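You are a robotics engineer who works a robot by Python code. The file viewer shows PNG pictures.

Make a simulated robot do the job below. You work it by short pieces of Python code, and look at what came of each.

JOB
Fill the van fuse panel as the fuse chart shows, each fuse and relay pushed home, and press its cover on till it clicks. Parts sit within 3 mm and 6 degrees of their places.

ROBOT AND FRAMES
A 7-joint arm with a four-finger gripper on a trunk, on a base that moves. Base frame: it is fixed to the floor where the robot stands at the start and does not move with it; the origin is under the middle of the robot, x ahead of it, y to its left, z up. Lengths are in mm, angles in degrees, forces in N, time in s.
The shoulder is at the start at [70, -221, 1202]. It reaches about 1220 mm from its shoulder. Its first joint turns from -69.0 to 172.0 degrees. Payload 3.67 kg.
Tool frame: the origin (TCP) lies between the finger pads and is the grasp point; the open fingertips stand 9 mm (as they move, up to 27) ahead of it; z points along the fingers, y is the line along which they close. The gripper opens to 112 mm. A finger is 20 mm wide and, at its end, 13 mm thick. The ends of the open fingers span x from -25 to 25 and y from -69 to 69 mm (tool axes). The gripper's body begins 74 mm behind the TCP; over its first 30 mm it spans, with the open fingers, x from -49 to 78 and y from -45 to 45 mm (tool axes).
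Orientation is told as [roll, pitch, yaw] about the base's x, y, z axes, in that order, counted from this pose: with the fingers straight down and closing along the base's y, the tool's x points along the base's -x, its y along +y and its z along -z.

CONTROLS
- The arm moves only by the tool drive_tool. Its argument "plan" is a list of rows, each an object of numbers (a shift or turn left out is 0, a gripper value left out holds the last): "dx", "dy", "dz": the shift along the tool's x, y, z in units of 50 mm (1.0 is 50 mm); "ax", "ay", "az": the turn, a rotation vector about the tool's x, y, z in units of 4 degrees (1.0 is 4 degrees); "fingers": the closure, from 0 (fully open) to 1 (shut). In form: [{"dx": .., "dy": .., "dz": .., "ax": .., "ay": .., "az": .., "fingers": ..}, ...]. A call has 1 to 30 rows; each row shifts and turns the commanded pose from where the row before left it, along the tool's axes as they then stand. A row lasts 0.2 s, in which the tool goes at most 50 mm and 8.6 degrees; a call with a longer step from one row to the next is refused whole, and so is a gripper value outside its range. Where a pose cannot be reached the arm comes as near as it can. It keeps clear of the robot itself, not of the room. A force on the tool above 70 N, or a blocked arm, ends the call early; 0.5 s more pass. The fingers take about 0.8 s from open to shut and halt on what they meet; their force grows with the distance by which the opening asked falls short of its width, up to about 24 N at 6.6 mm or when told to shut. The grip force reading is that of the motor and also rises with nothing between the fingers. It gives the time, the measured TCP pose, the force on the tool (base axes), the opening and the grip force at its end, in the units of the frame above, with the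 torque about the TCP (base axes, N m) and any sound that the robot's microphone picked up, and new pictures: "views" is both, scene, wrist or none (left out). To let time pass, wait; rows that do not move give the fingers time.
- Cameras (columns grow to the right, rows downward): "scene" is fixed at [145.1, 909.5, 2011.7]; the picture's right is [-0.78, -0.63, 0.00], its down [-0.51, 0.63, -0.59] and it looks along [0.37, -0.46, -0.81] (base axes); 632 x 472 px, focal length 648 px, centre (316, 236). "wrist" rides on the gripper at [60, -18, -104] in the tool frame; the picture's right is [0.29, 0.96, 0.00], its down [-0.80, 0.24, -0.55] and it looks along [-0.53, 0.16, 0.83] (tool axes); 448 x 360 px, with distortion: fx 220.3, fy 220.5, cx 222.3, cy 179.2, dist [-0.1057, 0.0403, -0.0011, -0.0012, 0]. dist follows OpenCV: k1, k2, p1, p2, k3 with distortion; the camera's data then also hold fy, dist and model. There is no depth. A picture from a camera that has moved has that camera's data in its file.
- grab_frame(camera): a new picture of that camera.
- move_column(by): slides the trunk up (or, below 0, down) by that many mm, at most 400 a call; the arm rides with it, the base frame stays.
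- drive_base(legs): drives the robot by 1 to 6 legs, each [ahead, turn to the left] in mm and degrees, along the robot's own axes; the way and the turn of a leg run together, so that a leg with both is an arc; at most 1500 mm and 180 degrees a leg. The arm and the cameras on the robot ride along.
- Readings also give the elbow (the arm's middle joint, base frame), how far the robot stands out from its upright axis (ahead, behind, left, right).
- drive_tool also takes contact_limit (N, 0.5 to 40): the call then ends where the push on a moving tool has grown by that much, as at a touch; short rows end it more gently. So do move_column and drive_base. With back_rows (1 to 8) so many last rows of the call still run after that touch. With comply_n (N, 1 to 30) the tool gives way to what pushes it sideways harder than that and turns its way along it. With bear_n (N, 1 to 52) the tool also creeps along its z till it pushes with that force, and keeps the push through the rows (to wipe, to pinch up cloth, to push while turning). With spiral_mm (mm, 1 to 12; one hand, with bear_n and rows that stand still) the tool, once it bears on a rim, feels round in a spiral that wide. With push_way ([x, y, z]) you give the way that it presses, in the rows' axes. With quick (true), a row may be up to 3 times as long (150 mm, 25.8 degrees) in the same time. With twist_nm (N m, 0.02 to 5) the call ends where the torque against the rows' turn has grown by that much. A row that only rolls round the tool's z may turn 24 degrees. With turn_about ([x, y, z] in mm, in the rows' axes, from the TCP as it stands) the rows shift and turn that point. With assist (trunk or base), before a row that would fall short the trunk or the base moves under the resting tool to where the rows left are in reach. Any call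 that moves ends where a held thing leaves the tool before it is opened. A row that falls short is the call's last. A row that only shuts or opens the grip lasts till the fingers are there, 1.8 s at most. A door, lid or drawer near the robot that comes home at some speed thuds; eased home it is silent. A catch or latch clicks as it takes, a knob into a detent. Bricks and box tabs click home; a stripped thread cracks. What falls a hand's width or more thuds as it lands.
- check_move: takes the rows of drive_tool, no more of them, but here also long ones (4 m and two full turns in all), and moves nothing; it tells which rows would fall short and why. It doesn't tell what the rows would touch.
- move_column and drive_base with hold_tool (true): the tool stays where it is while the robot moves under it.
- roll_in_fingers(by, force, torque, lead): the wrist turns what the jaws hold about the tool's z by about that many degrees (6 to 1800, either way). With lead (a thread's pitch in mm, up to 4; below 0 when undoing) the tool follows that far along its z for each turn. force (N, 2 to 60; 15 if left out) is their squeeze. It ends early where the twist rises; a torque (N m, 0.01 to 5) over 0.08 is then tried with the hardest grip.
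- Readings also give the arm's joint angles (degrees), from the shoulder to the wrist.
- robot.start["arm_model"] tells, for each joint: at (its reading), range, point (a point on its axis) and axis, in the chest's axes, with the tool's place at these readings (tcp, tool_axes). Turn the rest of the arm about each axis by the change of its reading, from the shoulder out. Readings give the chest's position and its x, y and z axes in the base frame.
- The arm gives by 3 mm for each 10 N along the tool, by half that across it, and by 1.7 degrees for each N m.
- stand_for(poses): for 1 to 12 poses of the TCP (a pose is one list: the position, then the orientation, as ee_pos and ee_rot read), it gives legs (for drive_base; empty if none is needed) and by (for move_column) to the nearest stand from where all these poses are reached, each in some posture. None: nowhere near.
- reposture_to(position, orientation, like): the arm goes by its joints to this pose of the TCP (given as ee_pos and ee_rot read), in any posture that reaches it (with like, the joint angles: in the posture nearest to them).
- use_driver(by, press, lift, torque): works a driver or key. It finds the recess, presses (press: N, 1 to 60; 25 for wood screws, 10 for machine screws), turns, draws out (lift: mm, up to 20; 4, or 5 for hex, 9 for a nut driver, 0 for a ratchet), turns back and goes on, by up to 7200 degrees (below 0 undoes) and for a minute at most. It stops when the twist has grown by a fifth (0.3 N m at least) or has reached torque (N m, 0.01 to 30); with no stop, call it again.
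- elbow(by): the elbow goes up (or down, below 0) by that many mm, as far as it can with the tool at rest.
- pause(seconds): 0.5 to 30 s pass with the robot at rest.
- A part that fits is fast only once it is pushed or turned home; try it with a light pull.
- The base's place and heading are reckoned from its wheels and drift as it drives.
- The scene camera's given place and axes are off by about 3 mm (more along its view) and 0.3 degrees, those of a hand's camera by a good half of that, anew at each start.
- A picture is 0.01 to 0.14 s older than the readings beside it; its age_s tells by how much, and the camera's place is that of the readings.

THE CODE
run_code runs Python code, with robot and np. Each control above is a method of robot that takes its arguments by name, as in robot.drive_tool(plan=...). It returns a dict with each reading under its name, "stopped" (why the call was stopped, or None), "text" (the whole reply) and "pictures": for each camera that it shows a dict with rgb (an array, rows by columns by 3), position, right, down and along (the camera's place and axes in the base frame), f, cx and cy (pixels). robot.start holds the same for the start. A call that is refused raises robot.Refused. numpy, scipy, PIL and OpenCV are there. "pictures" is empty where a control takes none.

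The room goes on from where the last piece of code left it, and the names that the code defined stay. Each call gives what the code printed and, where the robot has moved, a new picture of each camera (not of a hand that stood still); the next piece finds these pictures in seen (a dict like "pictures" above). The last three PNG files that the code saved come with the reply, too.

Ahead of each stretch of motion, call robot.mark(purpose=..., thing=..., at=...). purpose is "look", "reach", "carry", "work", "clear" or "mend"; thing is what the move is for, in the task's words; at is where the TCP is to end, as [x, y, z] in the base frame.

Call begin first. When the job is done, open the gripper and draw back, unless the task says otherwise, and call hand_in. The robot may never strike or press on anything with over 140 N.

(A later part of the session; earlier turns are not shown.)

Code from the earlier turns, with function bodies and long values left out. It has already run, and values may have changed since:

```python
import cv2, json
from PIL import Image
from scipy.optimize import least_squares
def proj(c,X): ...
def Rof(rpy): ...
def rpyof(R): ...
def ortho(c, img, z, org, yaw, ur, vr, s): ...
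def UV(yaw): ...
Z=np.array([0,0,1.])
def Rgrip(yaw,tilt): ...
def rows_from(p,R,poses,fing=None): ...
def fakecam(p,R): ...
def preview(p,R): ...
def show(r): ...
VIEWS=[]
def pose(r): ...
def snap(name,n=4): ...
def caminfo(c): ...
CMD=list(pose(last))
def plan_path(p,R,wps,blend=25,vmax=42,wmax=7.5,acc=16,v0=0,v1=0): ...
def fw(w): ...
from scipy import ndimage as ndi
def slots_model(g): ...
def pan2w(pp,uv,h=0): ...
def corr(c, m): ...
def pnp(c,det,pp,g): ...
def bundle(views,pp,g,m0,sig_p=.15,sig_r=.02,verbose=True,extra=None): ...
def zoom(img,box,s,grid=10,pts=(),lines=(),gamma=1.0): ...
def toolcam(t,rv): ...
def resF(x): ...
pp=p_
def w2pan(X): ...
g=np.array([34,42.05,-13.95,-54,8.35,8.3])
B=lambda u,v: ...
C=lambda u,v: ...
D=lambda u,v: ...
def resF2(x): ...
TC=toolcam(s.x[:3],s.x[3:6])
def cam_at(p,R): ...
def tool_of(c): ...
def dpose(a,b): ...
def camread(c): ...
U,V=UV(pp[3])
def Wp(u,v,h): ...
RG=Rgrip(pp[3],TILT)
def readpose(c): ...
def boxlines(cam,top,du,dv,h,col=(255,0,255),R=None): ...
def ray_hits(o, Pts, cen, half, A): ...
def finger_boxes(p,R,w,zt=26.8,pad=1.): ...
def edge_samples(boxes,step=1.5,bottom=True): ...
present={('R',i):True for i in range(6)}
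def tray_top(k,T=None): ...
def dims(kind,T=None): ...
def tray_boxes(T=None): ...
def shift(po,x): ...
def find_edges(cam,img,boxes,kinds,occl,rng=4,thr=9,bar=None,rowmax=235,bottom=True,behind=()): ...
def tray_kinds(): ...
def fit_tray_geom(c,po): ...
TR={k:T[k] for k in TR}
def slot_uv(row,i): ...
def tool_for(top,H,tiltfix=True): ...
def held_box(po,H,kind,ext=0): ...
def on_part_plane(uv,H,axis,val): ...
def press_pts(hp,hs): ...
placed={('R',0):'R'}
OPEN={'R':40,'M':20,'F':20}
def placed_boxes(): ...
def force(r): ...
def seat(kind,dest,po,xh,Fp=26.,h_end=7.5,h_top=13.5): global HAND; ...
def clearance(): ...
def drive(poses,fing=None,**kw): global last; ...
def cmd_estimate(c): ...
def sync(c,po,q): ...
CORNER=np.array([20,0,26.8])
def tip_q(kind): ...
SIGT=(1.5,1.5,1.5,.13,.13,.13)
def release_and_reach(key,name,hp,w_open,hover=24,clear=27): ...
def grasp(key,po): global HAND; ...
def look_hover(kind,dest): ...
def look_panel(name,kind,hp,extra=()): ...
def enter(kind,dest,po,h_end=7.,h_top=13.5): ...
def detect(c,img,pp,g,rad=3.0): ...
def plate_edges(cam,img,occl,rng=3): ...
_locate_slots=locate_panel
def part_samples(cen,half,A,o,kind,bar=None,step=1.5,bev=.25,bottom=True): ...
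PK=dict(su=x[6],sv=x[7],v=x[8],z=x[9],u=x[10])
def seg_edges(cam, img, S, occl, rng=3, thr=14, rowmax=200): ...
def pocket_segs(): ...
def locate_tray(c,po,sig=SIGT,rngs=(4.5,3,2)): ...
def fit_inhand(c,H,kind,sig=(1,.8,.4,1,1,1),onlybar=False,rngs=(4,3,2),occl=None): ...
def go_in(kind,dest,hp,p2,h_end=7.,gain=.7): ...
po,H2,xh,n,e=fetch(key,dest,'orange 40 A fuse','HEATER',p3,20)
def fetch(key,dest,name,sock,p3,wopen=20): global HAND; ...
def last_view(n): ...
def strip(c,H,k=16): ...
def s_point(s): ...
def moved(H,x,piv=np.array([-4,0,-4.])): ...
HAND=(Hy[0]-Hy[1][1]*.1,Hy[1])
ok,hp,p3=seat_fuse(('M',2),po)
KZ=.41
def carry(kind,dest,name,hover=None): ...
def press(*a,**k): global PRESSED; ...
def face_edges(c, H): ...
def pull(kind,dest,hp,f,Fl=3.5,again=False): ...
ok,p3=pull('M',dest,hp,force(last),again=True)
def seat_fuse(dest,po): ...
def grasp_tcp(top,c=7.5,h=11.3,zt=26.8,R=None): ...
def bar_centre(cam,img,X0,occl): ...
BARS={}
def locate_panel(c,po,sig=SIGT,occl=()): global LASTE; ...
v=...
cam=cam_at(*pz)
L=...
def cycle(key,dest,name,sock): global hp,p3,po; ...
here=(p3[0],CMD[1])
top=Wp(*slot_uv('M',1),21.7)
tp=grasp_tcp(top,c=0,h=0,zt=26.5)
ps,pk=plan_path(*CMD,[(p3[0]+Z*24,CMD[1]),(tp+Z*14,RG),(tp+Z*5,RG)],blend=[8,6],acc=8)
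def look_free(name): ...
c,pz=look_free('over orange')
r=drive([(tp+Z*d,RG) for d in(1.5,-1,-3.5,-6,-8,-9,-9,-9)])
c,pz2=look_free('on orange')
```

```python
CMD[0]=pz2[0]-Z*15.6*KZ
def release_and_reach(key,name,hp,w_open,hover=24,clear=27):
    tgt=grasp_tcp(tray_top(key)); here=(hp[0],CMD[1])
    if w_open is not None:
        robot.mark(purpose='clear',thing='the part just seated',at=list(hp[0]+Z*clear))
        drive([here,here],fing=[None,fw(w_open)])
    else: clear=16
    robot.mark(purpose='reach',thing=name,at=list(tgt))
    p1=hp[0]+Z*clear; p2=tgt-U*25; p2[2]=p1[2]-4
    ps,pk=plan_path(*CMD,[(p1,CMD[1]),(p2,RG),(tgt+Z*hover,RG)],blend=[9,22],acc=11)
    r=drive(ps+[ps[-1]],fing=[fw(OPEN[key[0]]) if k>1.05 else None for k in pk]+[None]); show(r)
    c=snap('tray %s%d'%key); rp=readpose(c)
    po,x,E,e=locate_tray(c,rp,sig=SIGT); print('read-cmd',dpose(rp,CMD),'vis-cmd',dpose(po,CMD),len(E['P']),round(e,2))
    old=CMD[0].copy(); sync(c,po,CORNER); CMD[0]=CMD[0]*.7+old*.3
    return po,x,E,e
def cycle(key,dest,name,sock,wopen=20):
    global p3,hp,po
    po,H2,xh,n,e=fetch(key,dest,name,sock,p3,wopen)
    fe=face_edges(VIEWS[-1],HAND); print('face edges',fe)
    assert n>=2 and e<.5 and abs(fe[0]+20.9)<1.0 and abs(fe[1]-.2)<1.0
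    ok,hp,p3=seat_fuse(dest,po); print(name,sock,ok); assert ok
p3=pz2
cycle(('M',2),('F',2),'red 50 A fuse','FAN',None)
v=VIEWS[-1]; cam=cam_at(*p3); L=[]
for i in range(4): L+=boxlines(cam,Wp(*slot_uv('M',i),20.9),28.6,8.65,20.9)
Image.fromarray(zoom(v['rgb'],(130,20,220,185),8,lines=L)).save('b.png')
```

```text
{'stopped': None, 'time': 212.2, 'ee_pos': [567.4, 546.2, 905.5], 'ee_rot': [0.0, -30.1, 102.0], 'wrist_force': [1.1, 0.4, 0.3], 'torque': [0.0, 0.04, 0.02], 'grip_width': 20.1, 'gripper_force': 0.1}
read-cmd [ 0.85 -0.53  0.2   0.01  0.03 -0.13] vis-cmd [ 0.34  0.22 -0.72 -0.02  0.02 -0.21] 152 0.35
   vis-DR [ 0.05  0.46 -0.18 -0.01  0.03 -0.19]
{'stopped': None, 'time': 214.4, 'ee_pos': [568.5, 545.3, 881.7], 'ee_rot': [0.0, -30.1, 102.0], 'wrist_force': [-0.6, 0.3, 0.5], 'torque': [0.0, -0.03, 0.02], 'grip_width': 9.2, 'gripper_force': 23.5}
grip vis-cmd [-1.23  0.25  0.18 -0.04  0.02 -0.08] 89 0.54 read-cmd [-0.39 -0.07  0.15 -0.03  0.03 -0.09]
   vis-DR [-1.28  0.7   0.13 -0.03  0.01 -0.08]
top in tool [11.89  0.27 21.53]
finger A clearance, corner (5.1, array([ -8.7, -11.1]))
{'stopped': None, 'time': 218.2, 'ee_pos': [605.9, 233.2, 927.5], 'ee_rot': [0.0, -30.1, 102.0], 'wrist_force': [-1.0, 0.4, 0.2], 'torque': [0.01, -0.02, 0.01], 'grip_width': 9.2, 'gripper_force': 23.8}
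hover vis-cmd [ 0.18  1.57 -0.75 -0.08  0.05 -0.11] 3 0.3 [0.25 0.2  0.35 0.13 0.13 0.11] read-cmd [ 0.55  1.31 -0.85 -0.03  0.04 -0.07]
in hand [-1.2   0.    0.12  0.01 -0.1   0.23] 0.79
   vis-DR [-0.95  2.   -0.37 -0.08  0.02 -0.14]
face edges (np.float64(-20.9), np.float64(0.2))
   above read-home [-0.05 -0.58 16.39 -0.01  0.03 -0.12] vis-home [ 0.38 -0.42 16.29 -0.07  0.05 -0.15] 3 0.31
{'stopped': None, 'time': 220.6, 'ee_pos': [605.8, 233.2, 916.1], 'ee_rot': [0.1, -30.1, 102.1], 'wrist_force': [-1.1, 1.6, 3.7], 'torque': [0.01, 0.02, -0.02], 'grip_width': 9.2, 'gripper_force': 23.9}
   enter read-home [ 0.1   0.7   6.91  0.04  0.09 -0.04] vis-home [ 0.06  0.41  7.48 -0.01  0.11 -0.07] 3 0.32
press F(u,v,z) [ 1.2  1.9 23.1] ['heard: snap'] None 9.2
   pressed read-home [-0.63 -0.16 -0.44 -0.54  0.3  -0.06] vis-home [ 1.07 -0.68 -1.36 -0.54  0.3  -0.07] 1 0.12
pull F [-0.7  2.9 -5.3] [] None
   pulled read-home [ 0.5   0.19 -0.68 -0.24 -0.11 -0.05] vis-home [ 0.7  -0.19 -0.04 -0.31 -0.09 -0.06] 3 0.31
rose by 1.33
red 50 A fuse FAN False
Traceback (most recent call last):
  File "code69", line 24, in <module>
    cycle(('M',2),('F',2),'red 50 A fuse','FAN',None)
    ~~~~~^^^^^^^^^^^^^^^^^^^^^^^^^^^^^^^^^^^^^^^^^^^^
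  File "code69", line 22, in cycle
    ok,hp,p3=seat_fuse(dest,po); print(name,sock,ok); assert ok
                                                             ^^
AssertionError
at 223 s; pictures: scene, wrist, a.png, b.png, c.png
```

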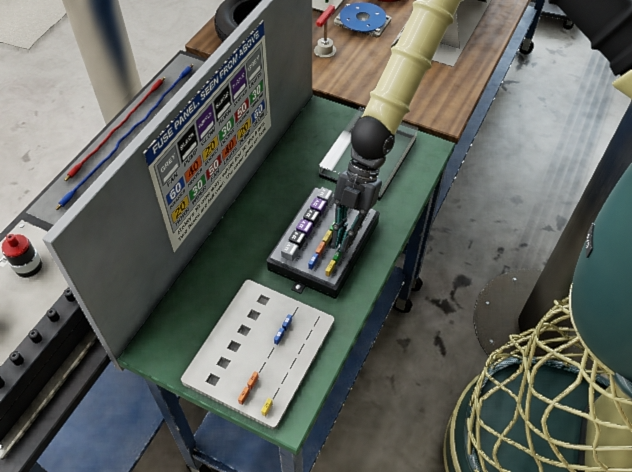

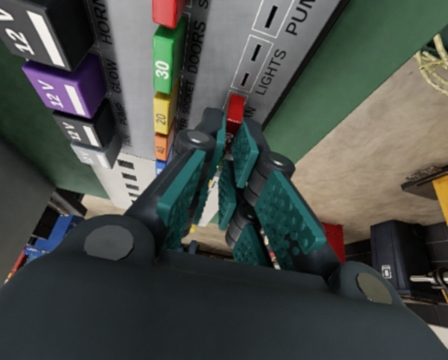

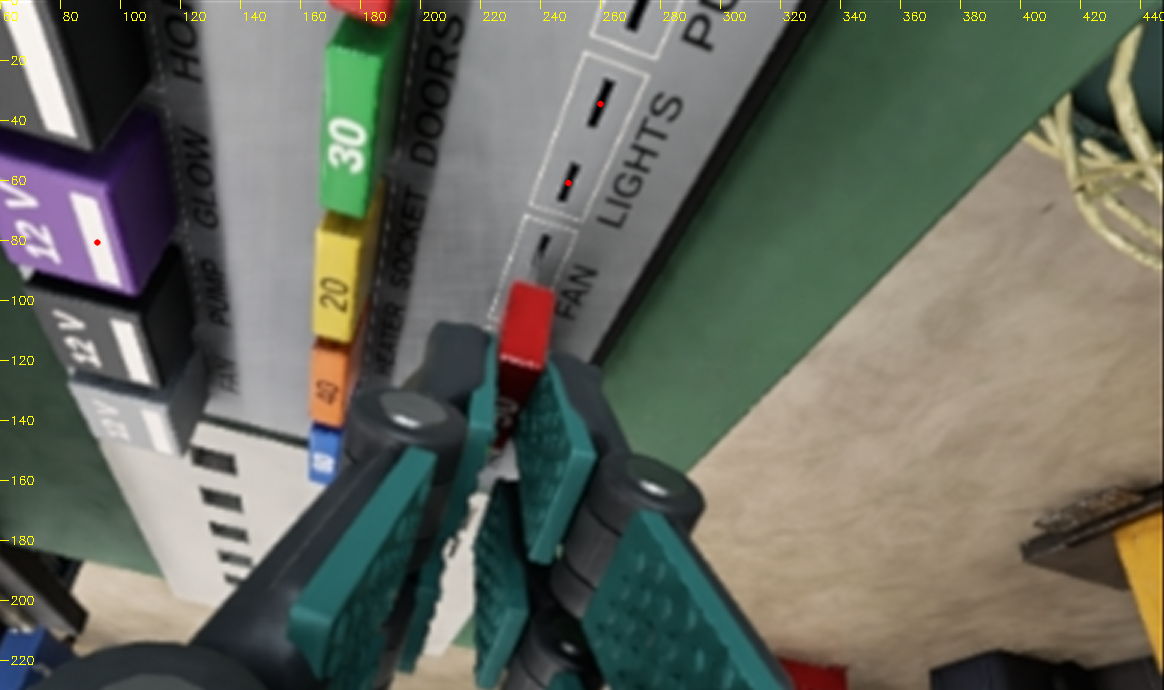

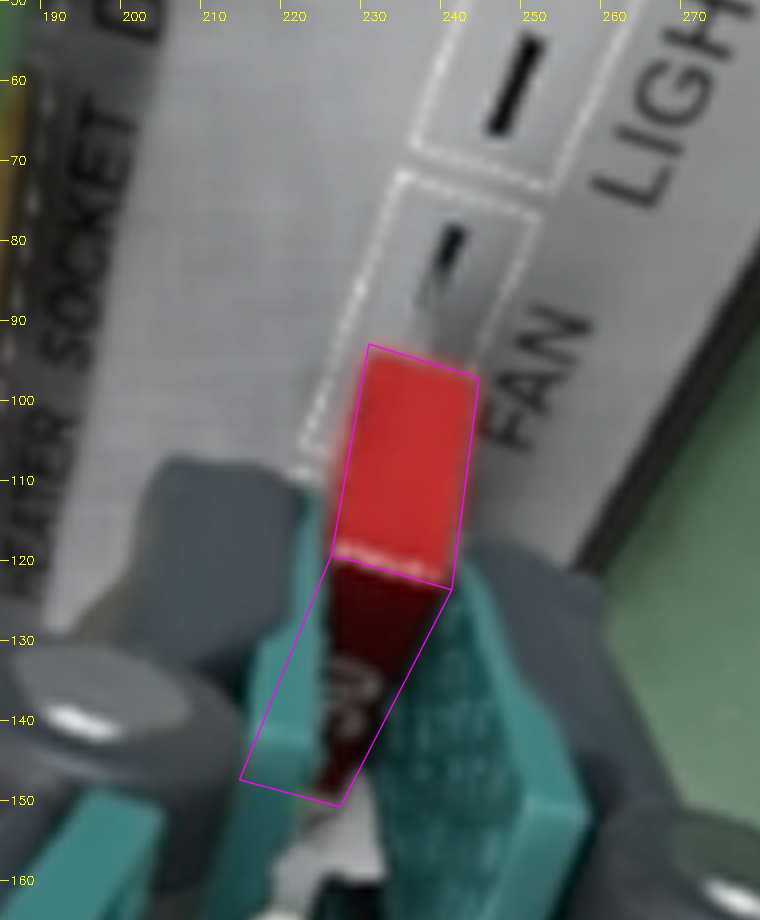

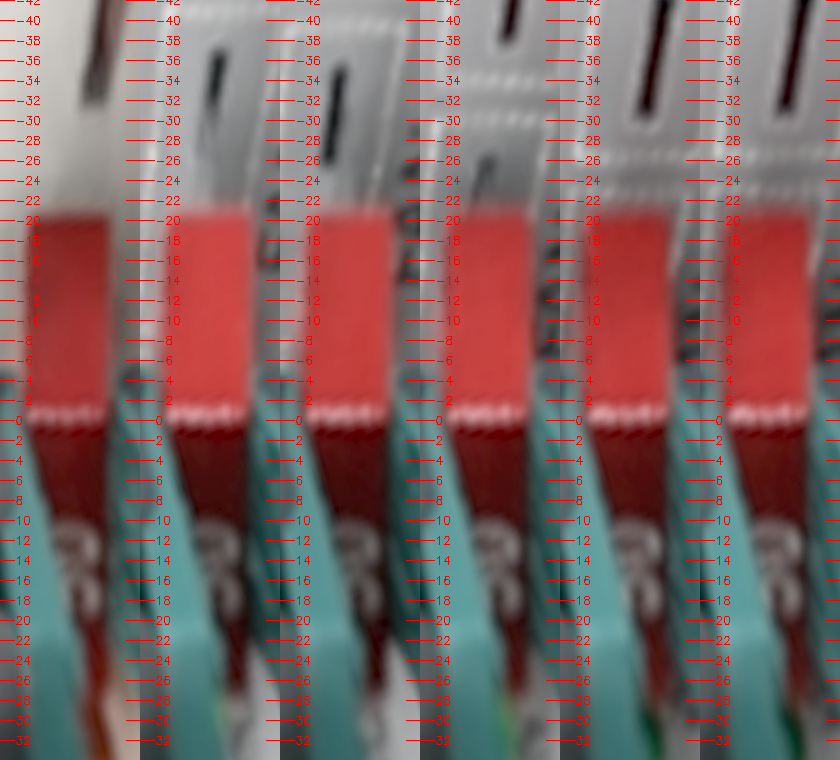

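```python
def rise(ca,cb):
    def prof(c):
        s=np.arange(-38,-21.8,.05); vs=np.linspace(-5,5,21); X=HAND[0]+(np.c_[np.full_like(s,-14.3),0*s,s][:,None]+vs[None,:,None]*np.array([0,1,0]))@HAND[1]
        m=proj(TC,X.reshape(-1,3)).reshape(X.shape[:2]+(2,)).astype(np.float32)
        p=cv2.remap(c['rgb'].astype(np.float32).mean(2),m[...,0],m[...,1],cv2.INTER_CUBIC).mean(1); return np.gradient(ndi.gaussian_filter1d(p,6))
    a,b=prof(ca),prof(cb); sh=np.arange(-30,31); sc=[np.dot(a[40:-20],np.roll(b,k)[40:-20]) for k in sh]
    return round(sh[int(np.argmax(sc))]*.05,2)
print('red FAN rise',rise(VIEWS[-2],VIEWS[-1]))
def pull(kind,dest,hp,f,Fl=3.5,again=False):
    robot.mark(purpose='work',thing='light pull on the fuse',at=list(hp[0])); cp=VIEWS[-1]
    D=(f[2]+3.5)*KZ; p0=CMD[0].copy(); R=CMD[1]
    r=drive([(p0+Z*D*k,R) for k in(.45,.8,.95,1,1,1)]); f=force(r); print('pull F',np.round(f,1),[l for l in r['text'].split('\n') if 'heard' in l],r['stopped'])
    if f[2]>-1.2:
        p1=CMD[0]+Z*min((f[2]+3)*.35,2); r=drive([(p1,CMD[1])]*3); f=force(r); print('pull F',np.round(f,1))
    c,p3=look_panel('pulled',kind,hp,placed_boxes())
    Image.fromarray(np.hstack([strip(v,HAND,10) for v in VIEWS[-6:]])).save('c.png')
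    ri=rise(cp,c); print('rose by',ri); ok=f[2]<0 and ri<.5
    CMD[0]=p3[0]-Z*f[2]*KZ-(U*f[0]+V*f[1])*.2
    return ok,p3
placed[('F',2)]='M'
v=VIEWS[-1]; cam=cam_at(*p3); L=[]
for i in range(4): L+=boxlines(cam,Wp(*slot_uv('M',i),20.9),28.6,8.65,20.9)
Image.fromarray(zoom(v['rgb'],(130,20,220,185),8,lines=L)).save('d.png')
assert rise(VIEWS[-2],VIEWS[-1])<.5
cycle(('M',1),('F',3),'orange 40 A fuse','LIGHTS')
Image.open('d.png').save('b.png')
```

```text
red FAN rise 0.25
{'stopped': None, 'time': 227.2, 'ee_pos': [560.6, 580.1, 906.7], 'ee_rot': [-0.2, -29.8, 102.2], 'wrist_force': [-0.5, 0.8, 1.0], 'torque': [0.02, -0.02, 0.02], 'grip_width': 19.7, 'gripper_force': 0.1}
read-cmd [ 0.5  -0.4   1.68 -0.19 -0.2  -0.02] vis-cmd [ 0.38 -0.13  1.1  -0.16 -0.22 -0.14] 141 0.27
   vis-DR [ 0.16  0.54  1.15 -0.12 -0.22 -0.13]
{'stopped': None, 'time': 229.4, 'ee_pos': [562.1, 579.9, 880.2], 'ee_rot': [0.0, -29.7, 102.1], 'wrist_force': [-2.1, 0.0, -0.1], 'torque': [0.02, 0.07, -0.04], 'grip_width': 9.3, 'gripper_force': 23.7}
grip vis-cmd [-1.14  0.14 -0.04 -0.09 -0.31 -0.04] 62 0.38 read-cmd [-0.08  0.51 -0.78 -0.07 -0.23 -0.04]
   vis-DR [-1.12  0.51  0.69 -0.11 -0.3  -0.01]
top in tool [11.73  0.18 21.37]
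finger A clearance, corner (4.8, array([ -8.8, -11.3]))
{'stopped': None, 'time': 233.6, 'ee_pos': [611.3, 198.8, 927.0], 'ee_rot': [-0.2, -29.8, 102.2], 'wrist_force': [-0.2, -0.5, 0.2], 'torque': [0.02, 0.05, 0.03], 'grip_width': 9.3, 'gripper_force': 24.1}
hover vis-cmd [-0.69  0.11 -2.03 -0.24  0.17 -0.05] 3 0.28 [0.26 0.22 0.37 0.14 0.13 0.11] read-cmd [ 0.01 -1.05 -2.3  -0.16  0.16 -0.04]
in hand [-1.3  -0.11  0.16  0.02 -0.11  0.22] 1.07
   vis-DR [-1.91  0.67 -0.91 -0.24  0.13 -0.04]
face edges (np.float64(-20.5), np.float64(1.1))
   above read-home [-0.01  0.08 16.05 -0.1   0.05  0.  ] vis-home [ 0.21  0.43 15.25 -0.17  0.06 -0.01] 3 0.31
{'stopped': None, 'time': 235.8, 'ee_pos': [612.0, 200.6, 919.6], 'ee_rot': [-0.2, -29.8, 102.1], 'wrist_force': [0.4, 1.4, 2.5], 'torque': [0.05, 0.03, 0.01], 'grip_width': 9.3, 'gripper_force': 23.7}
   enter read-home [ 0.41  0.3   9.11 -0.27  0.13 -0.07] vis-home [ 0.39  0.02  9.71 -0.33  0.15 -0.08] 3 0.3
press F(u,v,z) [ 0.8 -3.9 18.4] ['heard: snap'] None 9.3
   pressed read-home [ 1.35  0.26 -1.34 -0.09  0.4  -0.16] vis-home [ 0.7   0.22 -1.38 -0.17  0.4  -0.13] 4 0.26
pull F [ 4.  -1.2 -1.4] [] None
   pulled read-home [ 1.27  0.3  -1.3  -0.02  0.49 -0.13] vis-home [ 0.59  0.26 -1.3  -0.1   0.5  -0.1 ] 4 0.27
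rose by 0.0
orange 40 A fuse LIGHTS True
at 239 s; pictures: scene, wrist, a.png, c.png, b.png
```

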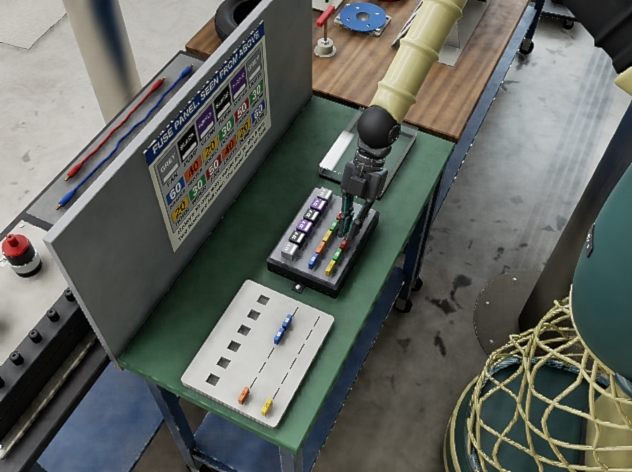

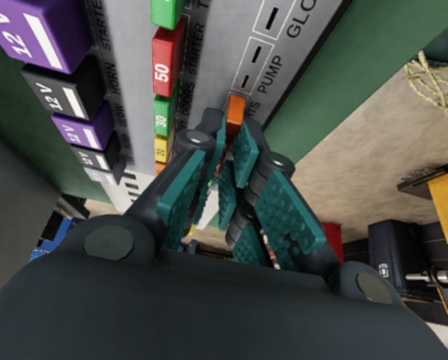

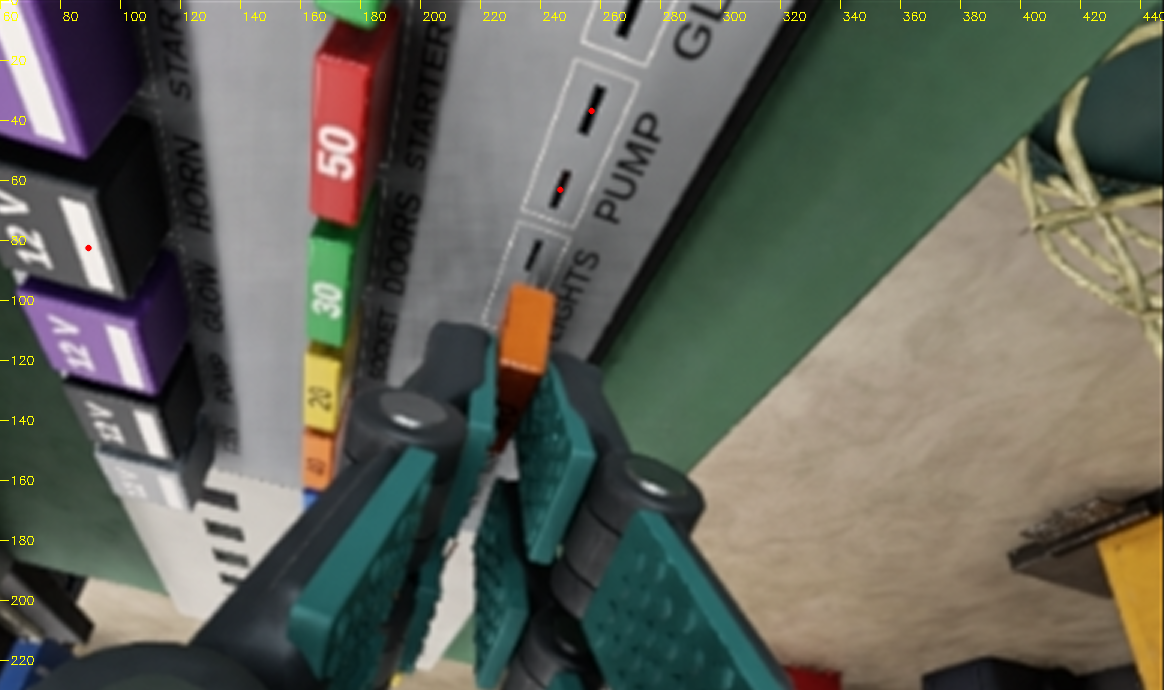

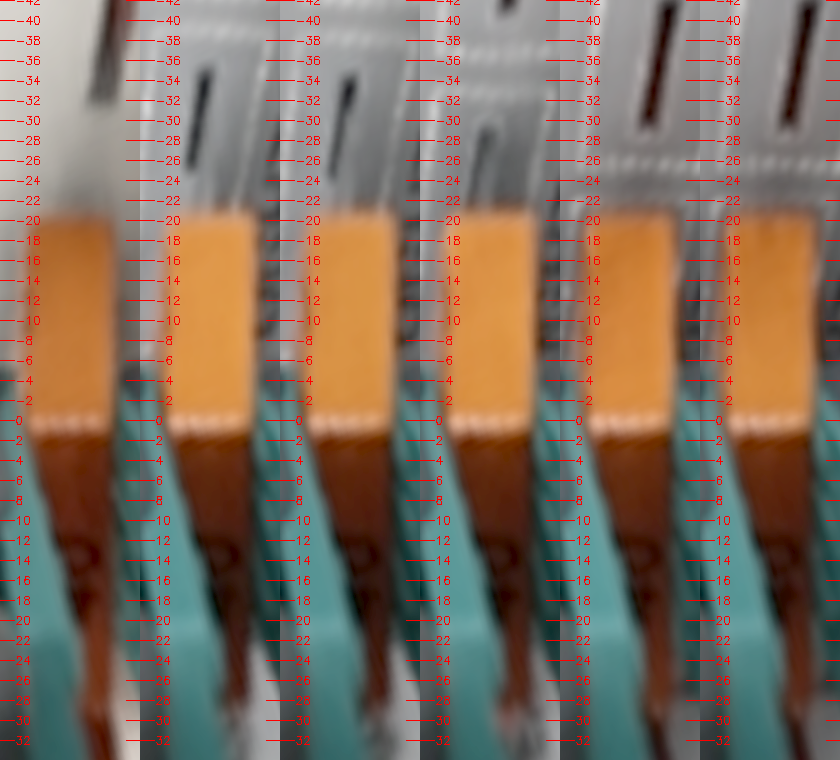

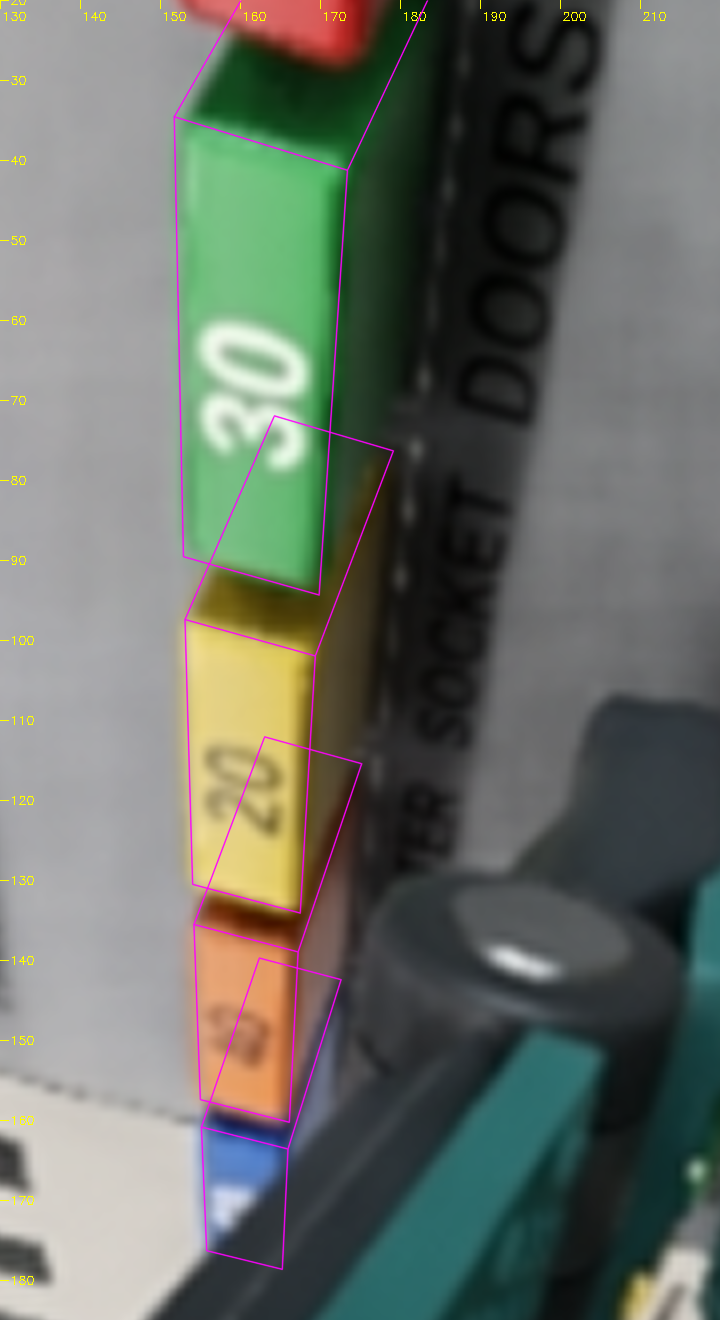

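```python
pres_now=dict(present)
outs=[]
for nm,pres in(('tray F3',[('F',3),('F',0),('M',0),('M',1),('M',2),('M',4),('M',5)]),('tray M2',[('F',0),('M',0),('M',1),('M',2),('M',4),('M',5)]),('tray M1',[('F',0),('M',0),('M',1),('M',4),('M',5)])):
    for k in present: present[k]=k in pres
    v=last_view(nm); pz,x,E,e=locate_tray(v,readpose(v)); cam=cam_at(*pz)
    im=ortho(cam,v['rgb'],pp[2]+PK['z'],pp[:2],pp[3],(200,440),(-115,0),5)
    for u in range(200,441,10): cv2.line(im,((440-u)*5,0),((440-u)*5,8),(255,0,0),1); cv2.putText(im,str(u),((440-u)*5,20),0,.35,(255,0,0),1)
    for w in range(-110,0,10): cv2.line(im,(0,-w*5),(8,-w*5),(255,0,0),1); cv2.putText(im,str(w),(10,-w*5+4),0,.35,(255,0,0),1)
    outs.append(im)
present.update(pres_now)
Image.fromarray(np.vstack(outs)).save('a.png'); print(TR,PK)
```

```text
{'ru': 394.96, 'rv': 50.440000000000005, 'rz': -4.59, 'fu': 399.75, 'v1': -24.43, 'v2': -74.42, 'fz': -8.01, 'rs': 27.51, 'rh': 25.52, 'fl': 28.59, 'ft': 8.65, 'fh': 20.97} {'su': np.float64(20.256286055603972), 'sv': np.float64(22.163073030602416), 'v': np.float64(48.68248690788061), 'z': np.float64(-29.745150858632705), 'u': np.float64(394.8572329430004)}
at 239 s; pictures: a.png
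```

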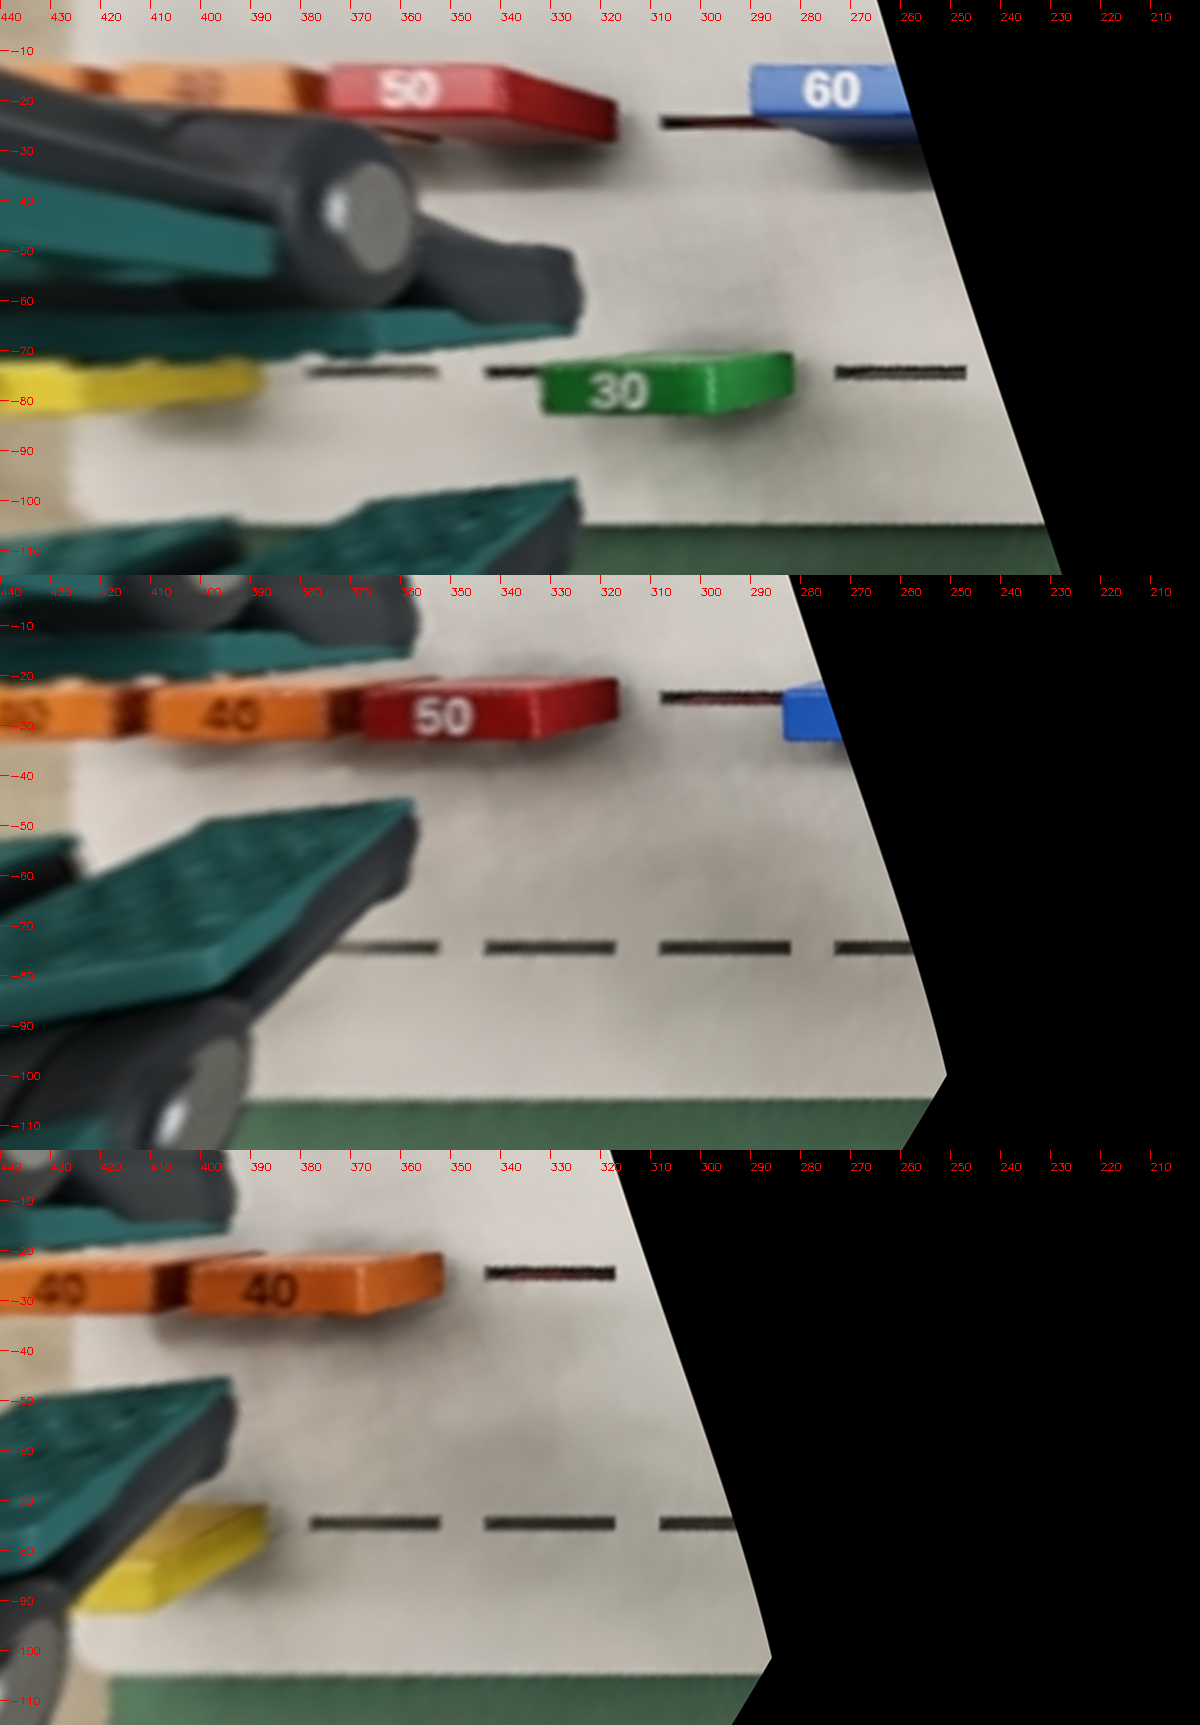

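```python
_ps=pocket_segs
def pocket_segs():
    S=_ps()
    for (row,i),pr in present.items():
        if row=='R' or pr: continue
        u0=400-35*i; v0=-24.5 if row=='M' else -74.5
        for sg in(-1,1):
            for t in np.linspace(-10,10,5): S.append((Wp(u0+t,v0+sg*1.3,PK['z']),U,V*sg))
            for t in(-.3,-.1,.1,.3): S.append((Wp(u0+sg*13.05,v0+t,PK['z']),V,U*sg))
    S+=[(Wp(u,-104.7,PK['z']),U,V) for u in np.arange(180,410,6.)]
    return S
cycle(('F',0),('F',4),'yellow 20 A fuse','PUMP')
```

```text
{'stopped': None, 'time': 243.0, 'ee_pos': [503.4, 604.8, 905.4], 'ee_rot': [-0.2, -30.0, 102.2], 'wrist_force': [0.0, 0.0, 0.6], 'torque': [0.01, 0.02, -0.01], 'grip_width': 20.2, 'gripper_force': 0.1}
read-cmd [ 1.34 -1.04 -0.08 -0.18  0.01 -0.  ] vis-cmd [ 0.8   0.36 -0.31 -0.04  0.01 -0.03] 174 0.47
   vis-DR [-0.74  1.84  0.05 -0.02  0.01 -0.02]
{'stopped': None, 'time': 245.2, 'ee_pos': [504.6, 603.5, 882.4], 'ee_rot': [-0.1, -30.1, 102.2], 'wrist_force': [0.0, 0.0, 0.3], 'torque': [-0.01, -0.02, 0.01], 'grip_width': 9.5, 'gripper_force': 24.2}
grip vis-cmd [-0.41  0.12  0.64 -0.11  0.07 -0.03] 138 0.46 read-cmd [-0.04 -0.34  1.61 -0.18  0.09 -0.  ]
   vis-DR [-1.28  1.66  0.45 -0.09  0.06 -0.02]
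top in tool [12.85  0.17 21.51]
finger A clearance, corner (5.1, array([ -7.9, -10.7]))
{'stopped': None, 'time': 249.8, 'ee_pos': [620.3, 166.0, 929.4], 'ee_rot': [-0.1, -30.1, 102.2], 'wrist_force': [0.4, 0.1, 0.4], 'torque': [-0.01, -0.01, 0.0], 'grip_width': 9.5, 'gripper_force': 23.5}
hover vis-cmd [-0.22  0.5  -0.15 -0.2  -0.   -0.02] 3 0.29 [0.26 0.2  0.35 0.14 0.13 0.11] read-cmd [-0.41  0.59 -0.16 -0.14 -0.    0.02]
in hand [-1.59  0.4   0.07 -0.06 -0.1   0.32] 1.12
   vis-DR [-1.42  1.98  0.31 -0.17 -0.   -0.03]
face edges (np.float64(-20.8), np.float64(0.2))
   above read-home [-1.18 -1.06 14.9  -0.24 -0.02 -0.  ] vis-home [-0.78 -0.91 14.77 -0.29 -0.01 -0.03] 3 0.3
{'stopped': None, 'time': 251.8, 'ee_pos': [619.7, 167.6, 919.6], 'ee_rot': [-0.4, -29.9, 102.2], 'wrist_force': [0.4, -1.9, 5.1], 'torque': [-0.14, -0.01, -0.01], 'grip_width': 9.5, 'gripper_force': 23.3}
   enter read-home [ 0.54 -0.33  9.19 -0.33 -0.15 -0.08] vis-home [ 0.42 -0.26  8.93 -0.38 -0.14 -0.08] 3 0.3
press F(u,v,z) [-3.1 -0.3 22.7] ['heard: snap'] None 9.5
   pressed read-home [ 0.28 -0.81  0.52 -0.51  0.03 -0.03] vis-home [ 0.19 -0.41  0.2  -0.56  0.04 -0.03] 3 0.35
pull F [-2.4  1.6 -7. ] [] None
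   pulled read-home [ 0.64 -0.73  0.93 -0.22 -0.29 -0.1 ] vis-home [ 0.49 -0.1   0.23 -0.28 -0.29 -0.09] 2 0.26
rose by 0.25
yellow 20 A fuse PUMP True
at 255 s; pictures: scene, wrist, a.png, b.png, c.png
```

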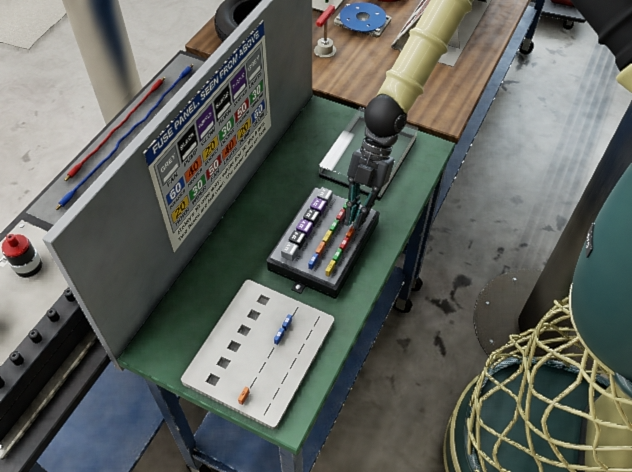

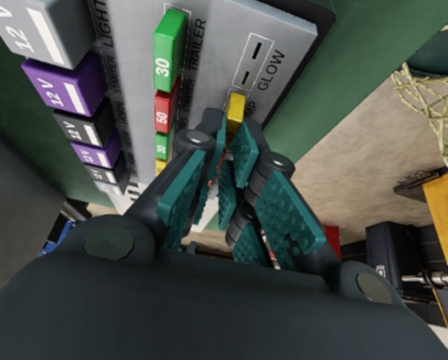

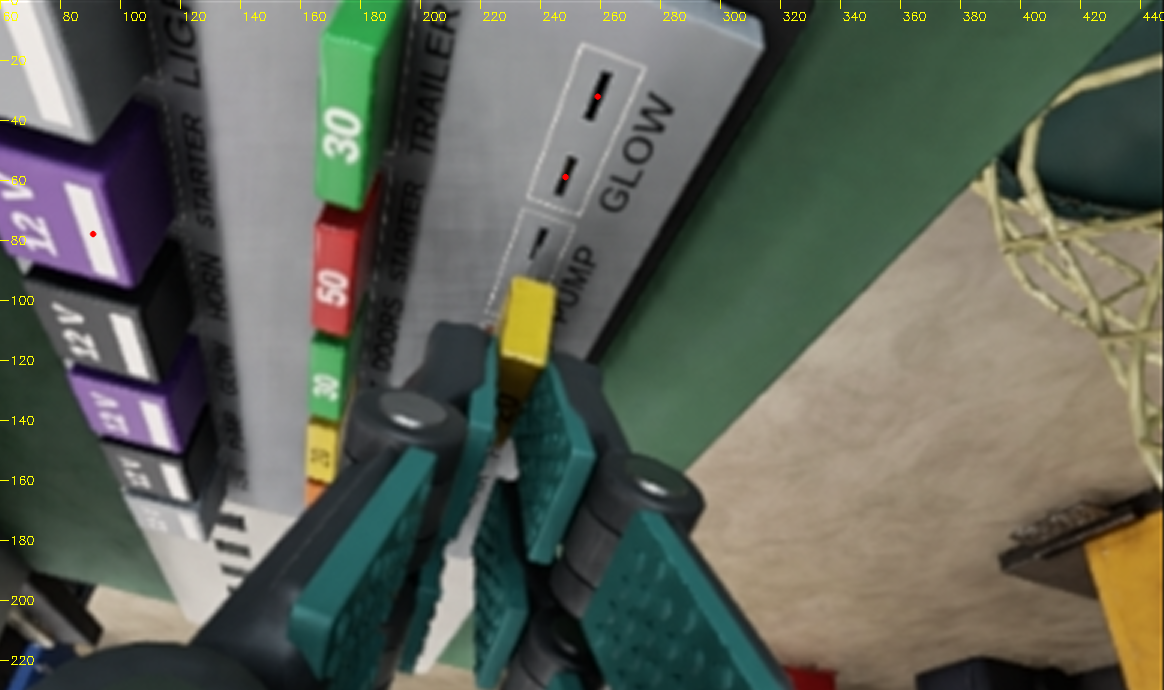

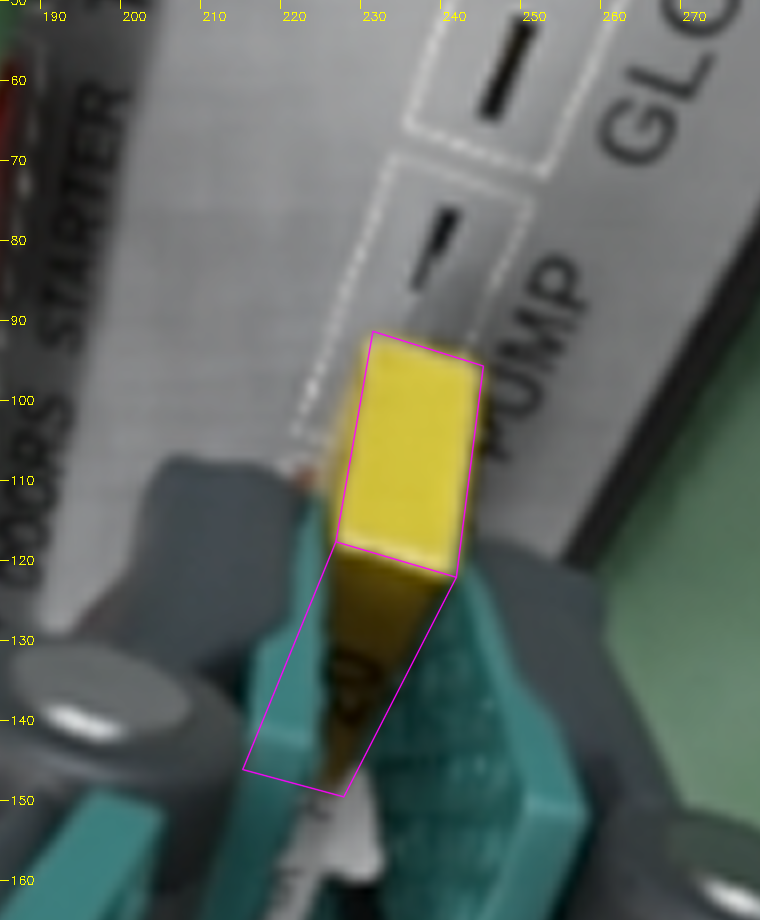

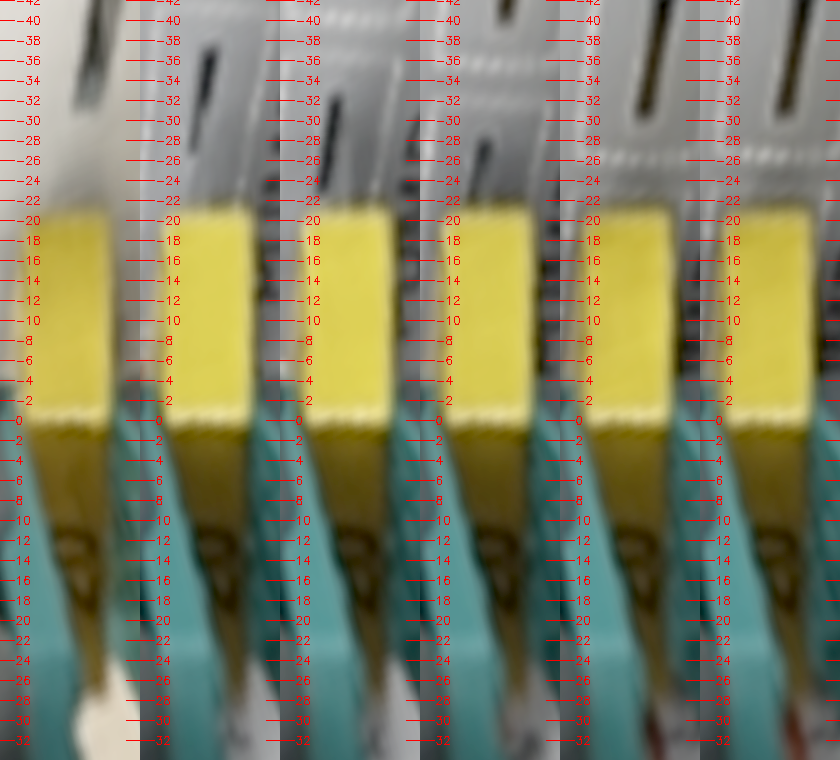

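```python
dest=('F',5)
po,H2,xh,n,e=fetch(('M',5),dest,'blue 60 A fuse','GLOW',p3,20)
fe=face_edges(VIEWS[-1],HAND); print('face edges',fe,len(LASTE['P']))
```

```text
{'stopped': None, 'time': 258.2, 'ee_pos': [590.4, 443.4, 906.3], 'ee_rot': [-0.3, -29.8, 102.2], 'wrist_force': [0.2, -0.6, 0.3], 'torque': [-0.01, -0.03, 0.0], 'grip_width': 20.1, 'gripper_force': 0.1}
read-cmd [ 0.58 -0.9   1.29 -0.26 -0.19  0.  ] vis-cmd [ 0.45 -0.49  0.62 -0.3  -0.2  -0.08] 198 0.22
   vis-DR [-0.16  0.44  1.73 -0.25 -0.19 -0.09]
{'stopped': None, 'time': 260.3, 'ee_pos': [590.0, 441.5, 880.4], 'ee_rot': [-0.3, -29.9, 102.1], 'wrist_force': [-0.7, 0.7, 0.0], 'torque': [0.02, 0.02, -0.01], 'grip_width': 9.2, 'gripper_force': 23.6}
grip vis-cmd [-0.64 -0.23 -1.65 -0.28 -0.13 -0.1 ] 127 0.23 read-cmd [-1.24 -0.94 -0.7  -0.24 -0.11 -0.09]
   vis-DR [-0.71  0.33 -0.2  -0.24 -0.12 -0.09]
top in tool [11.43 -0.11 19.68]
finger A clearance, corner (2.9, array([ -8.2, -12.9]))
{'stopped': None, 'time': 264.0, 'ee_pos': [626.3, 132.9, 928.7], 'ee_rot': [0.2, -29.7, 102.0], 'wrist_force': [-0.1, 1.0, 0.6], 'torque': [-0.03, 0.0, 0.01], 'grip_width': 9.2, 'gripper_force': 23.6}
hover vis-cmd [-0.54 -0.23  0.82  0.12 -0.25 -0.05] 1 0.18 [0.27 0.27 0.36 0.14 0.13 0.11] read-cmd [-0.47 -0.97  1.24  0.19 -0.23 -0.05]
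in hand [-1.22  0.19  0.12 -0.05 -0.1   0.28] 0.86
   vis-DR [-1.15  0.23  0.34  0.11 -0.23 -0.04]
face edges (np.float64(-20.8), np.float64(0.2)) 38
at 264 s; pictures: scene, wrist, a.png, b.png
```

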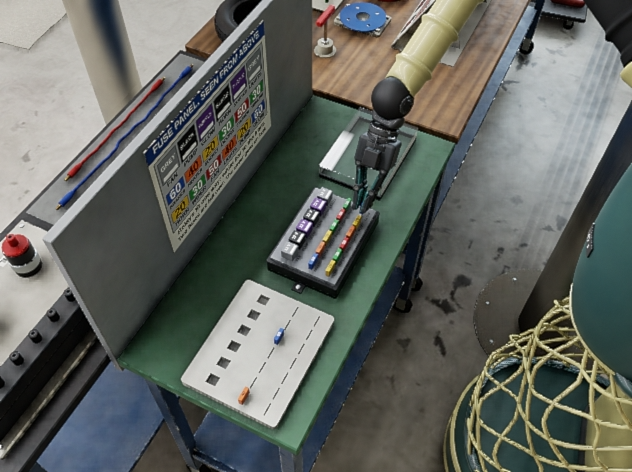

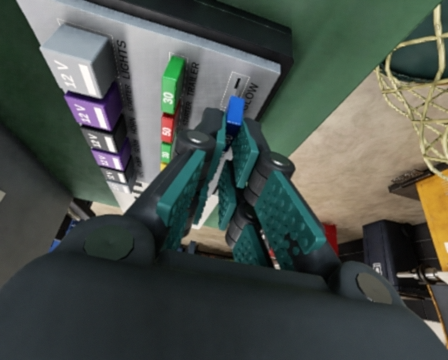

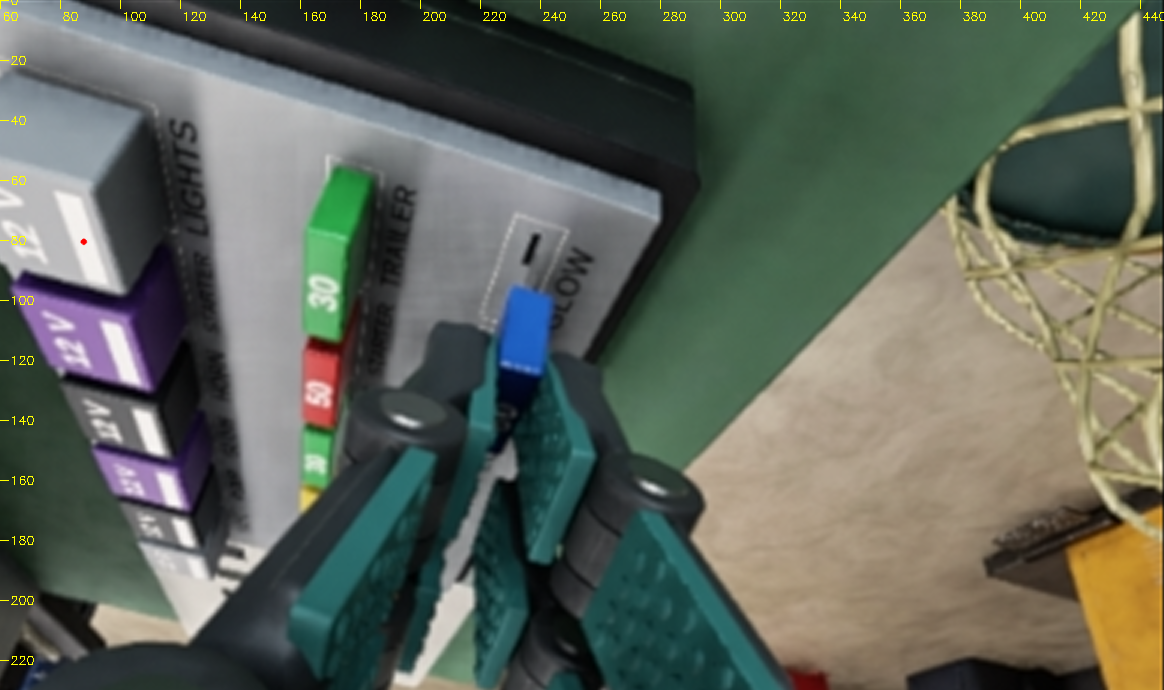

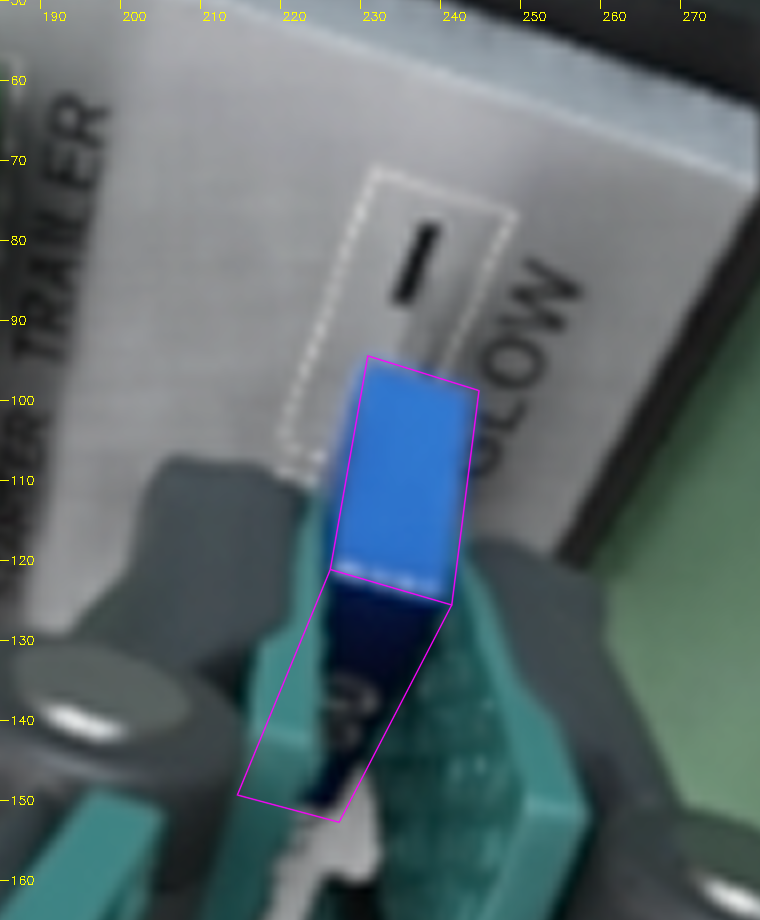

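```python
q=proj(cam_at(*po),pan2w(pp,slots_model(g)[47,:2]))[0]; print(q)
assert np.linalg.norm(q-[236.9,82.7])<1.2
ok,hp,p3=seat_fuse(dest,po); print(ok)
fr=[robot.grab_frame(camera='scene')['pictures']['scene']['rgb'] for i in range(4)]
Image.fromarray(zoom(np.mean(fr,0),(255,100,430,305),6)).save('b.png')
```

```text
[237.34366256  83.30811728]
   above read-home [-0.05 -0.21 15.41  0.17 -0.21 -0.04] vis-home [-0.14  0.05 15.49  0.08 -0.23 -0.04] 1 0.17
{'stopped': "stopped in row 5: the force on the tool changed by as much as was asked; the commanded pose now lies on the row's line, as far along as the tool got", 'time': 266.3, 'ee_pos': [626.2, 133.7, 919.3], 'ee_rot': [0.1, -29.5, 102.0], 'wrist_force': [1.6, -2.1, -0.2], 'torque': [-0.11, -0.07, 0.0], 'grip_width': 9.2, 'gripper_force': 23.5}
   enter read-home [ 0.68 -0.35 10.89  0.11 -0.35 -0.03] vis-home [-0.01  0.31 10.99  0.01 -0.38 -0.03] 1 0.2
NOT IN 10.986599457856755
False
at 266 s; pictures: scene, wrist, b.png
```

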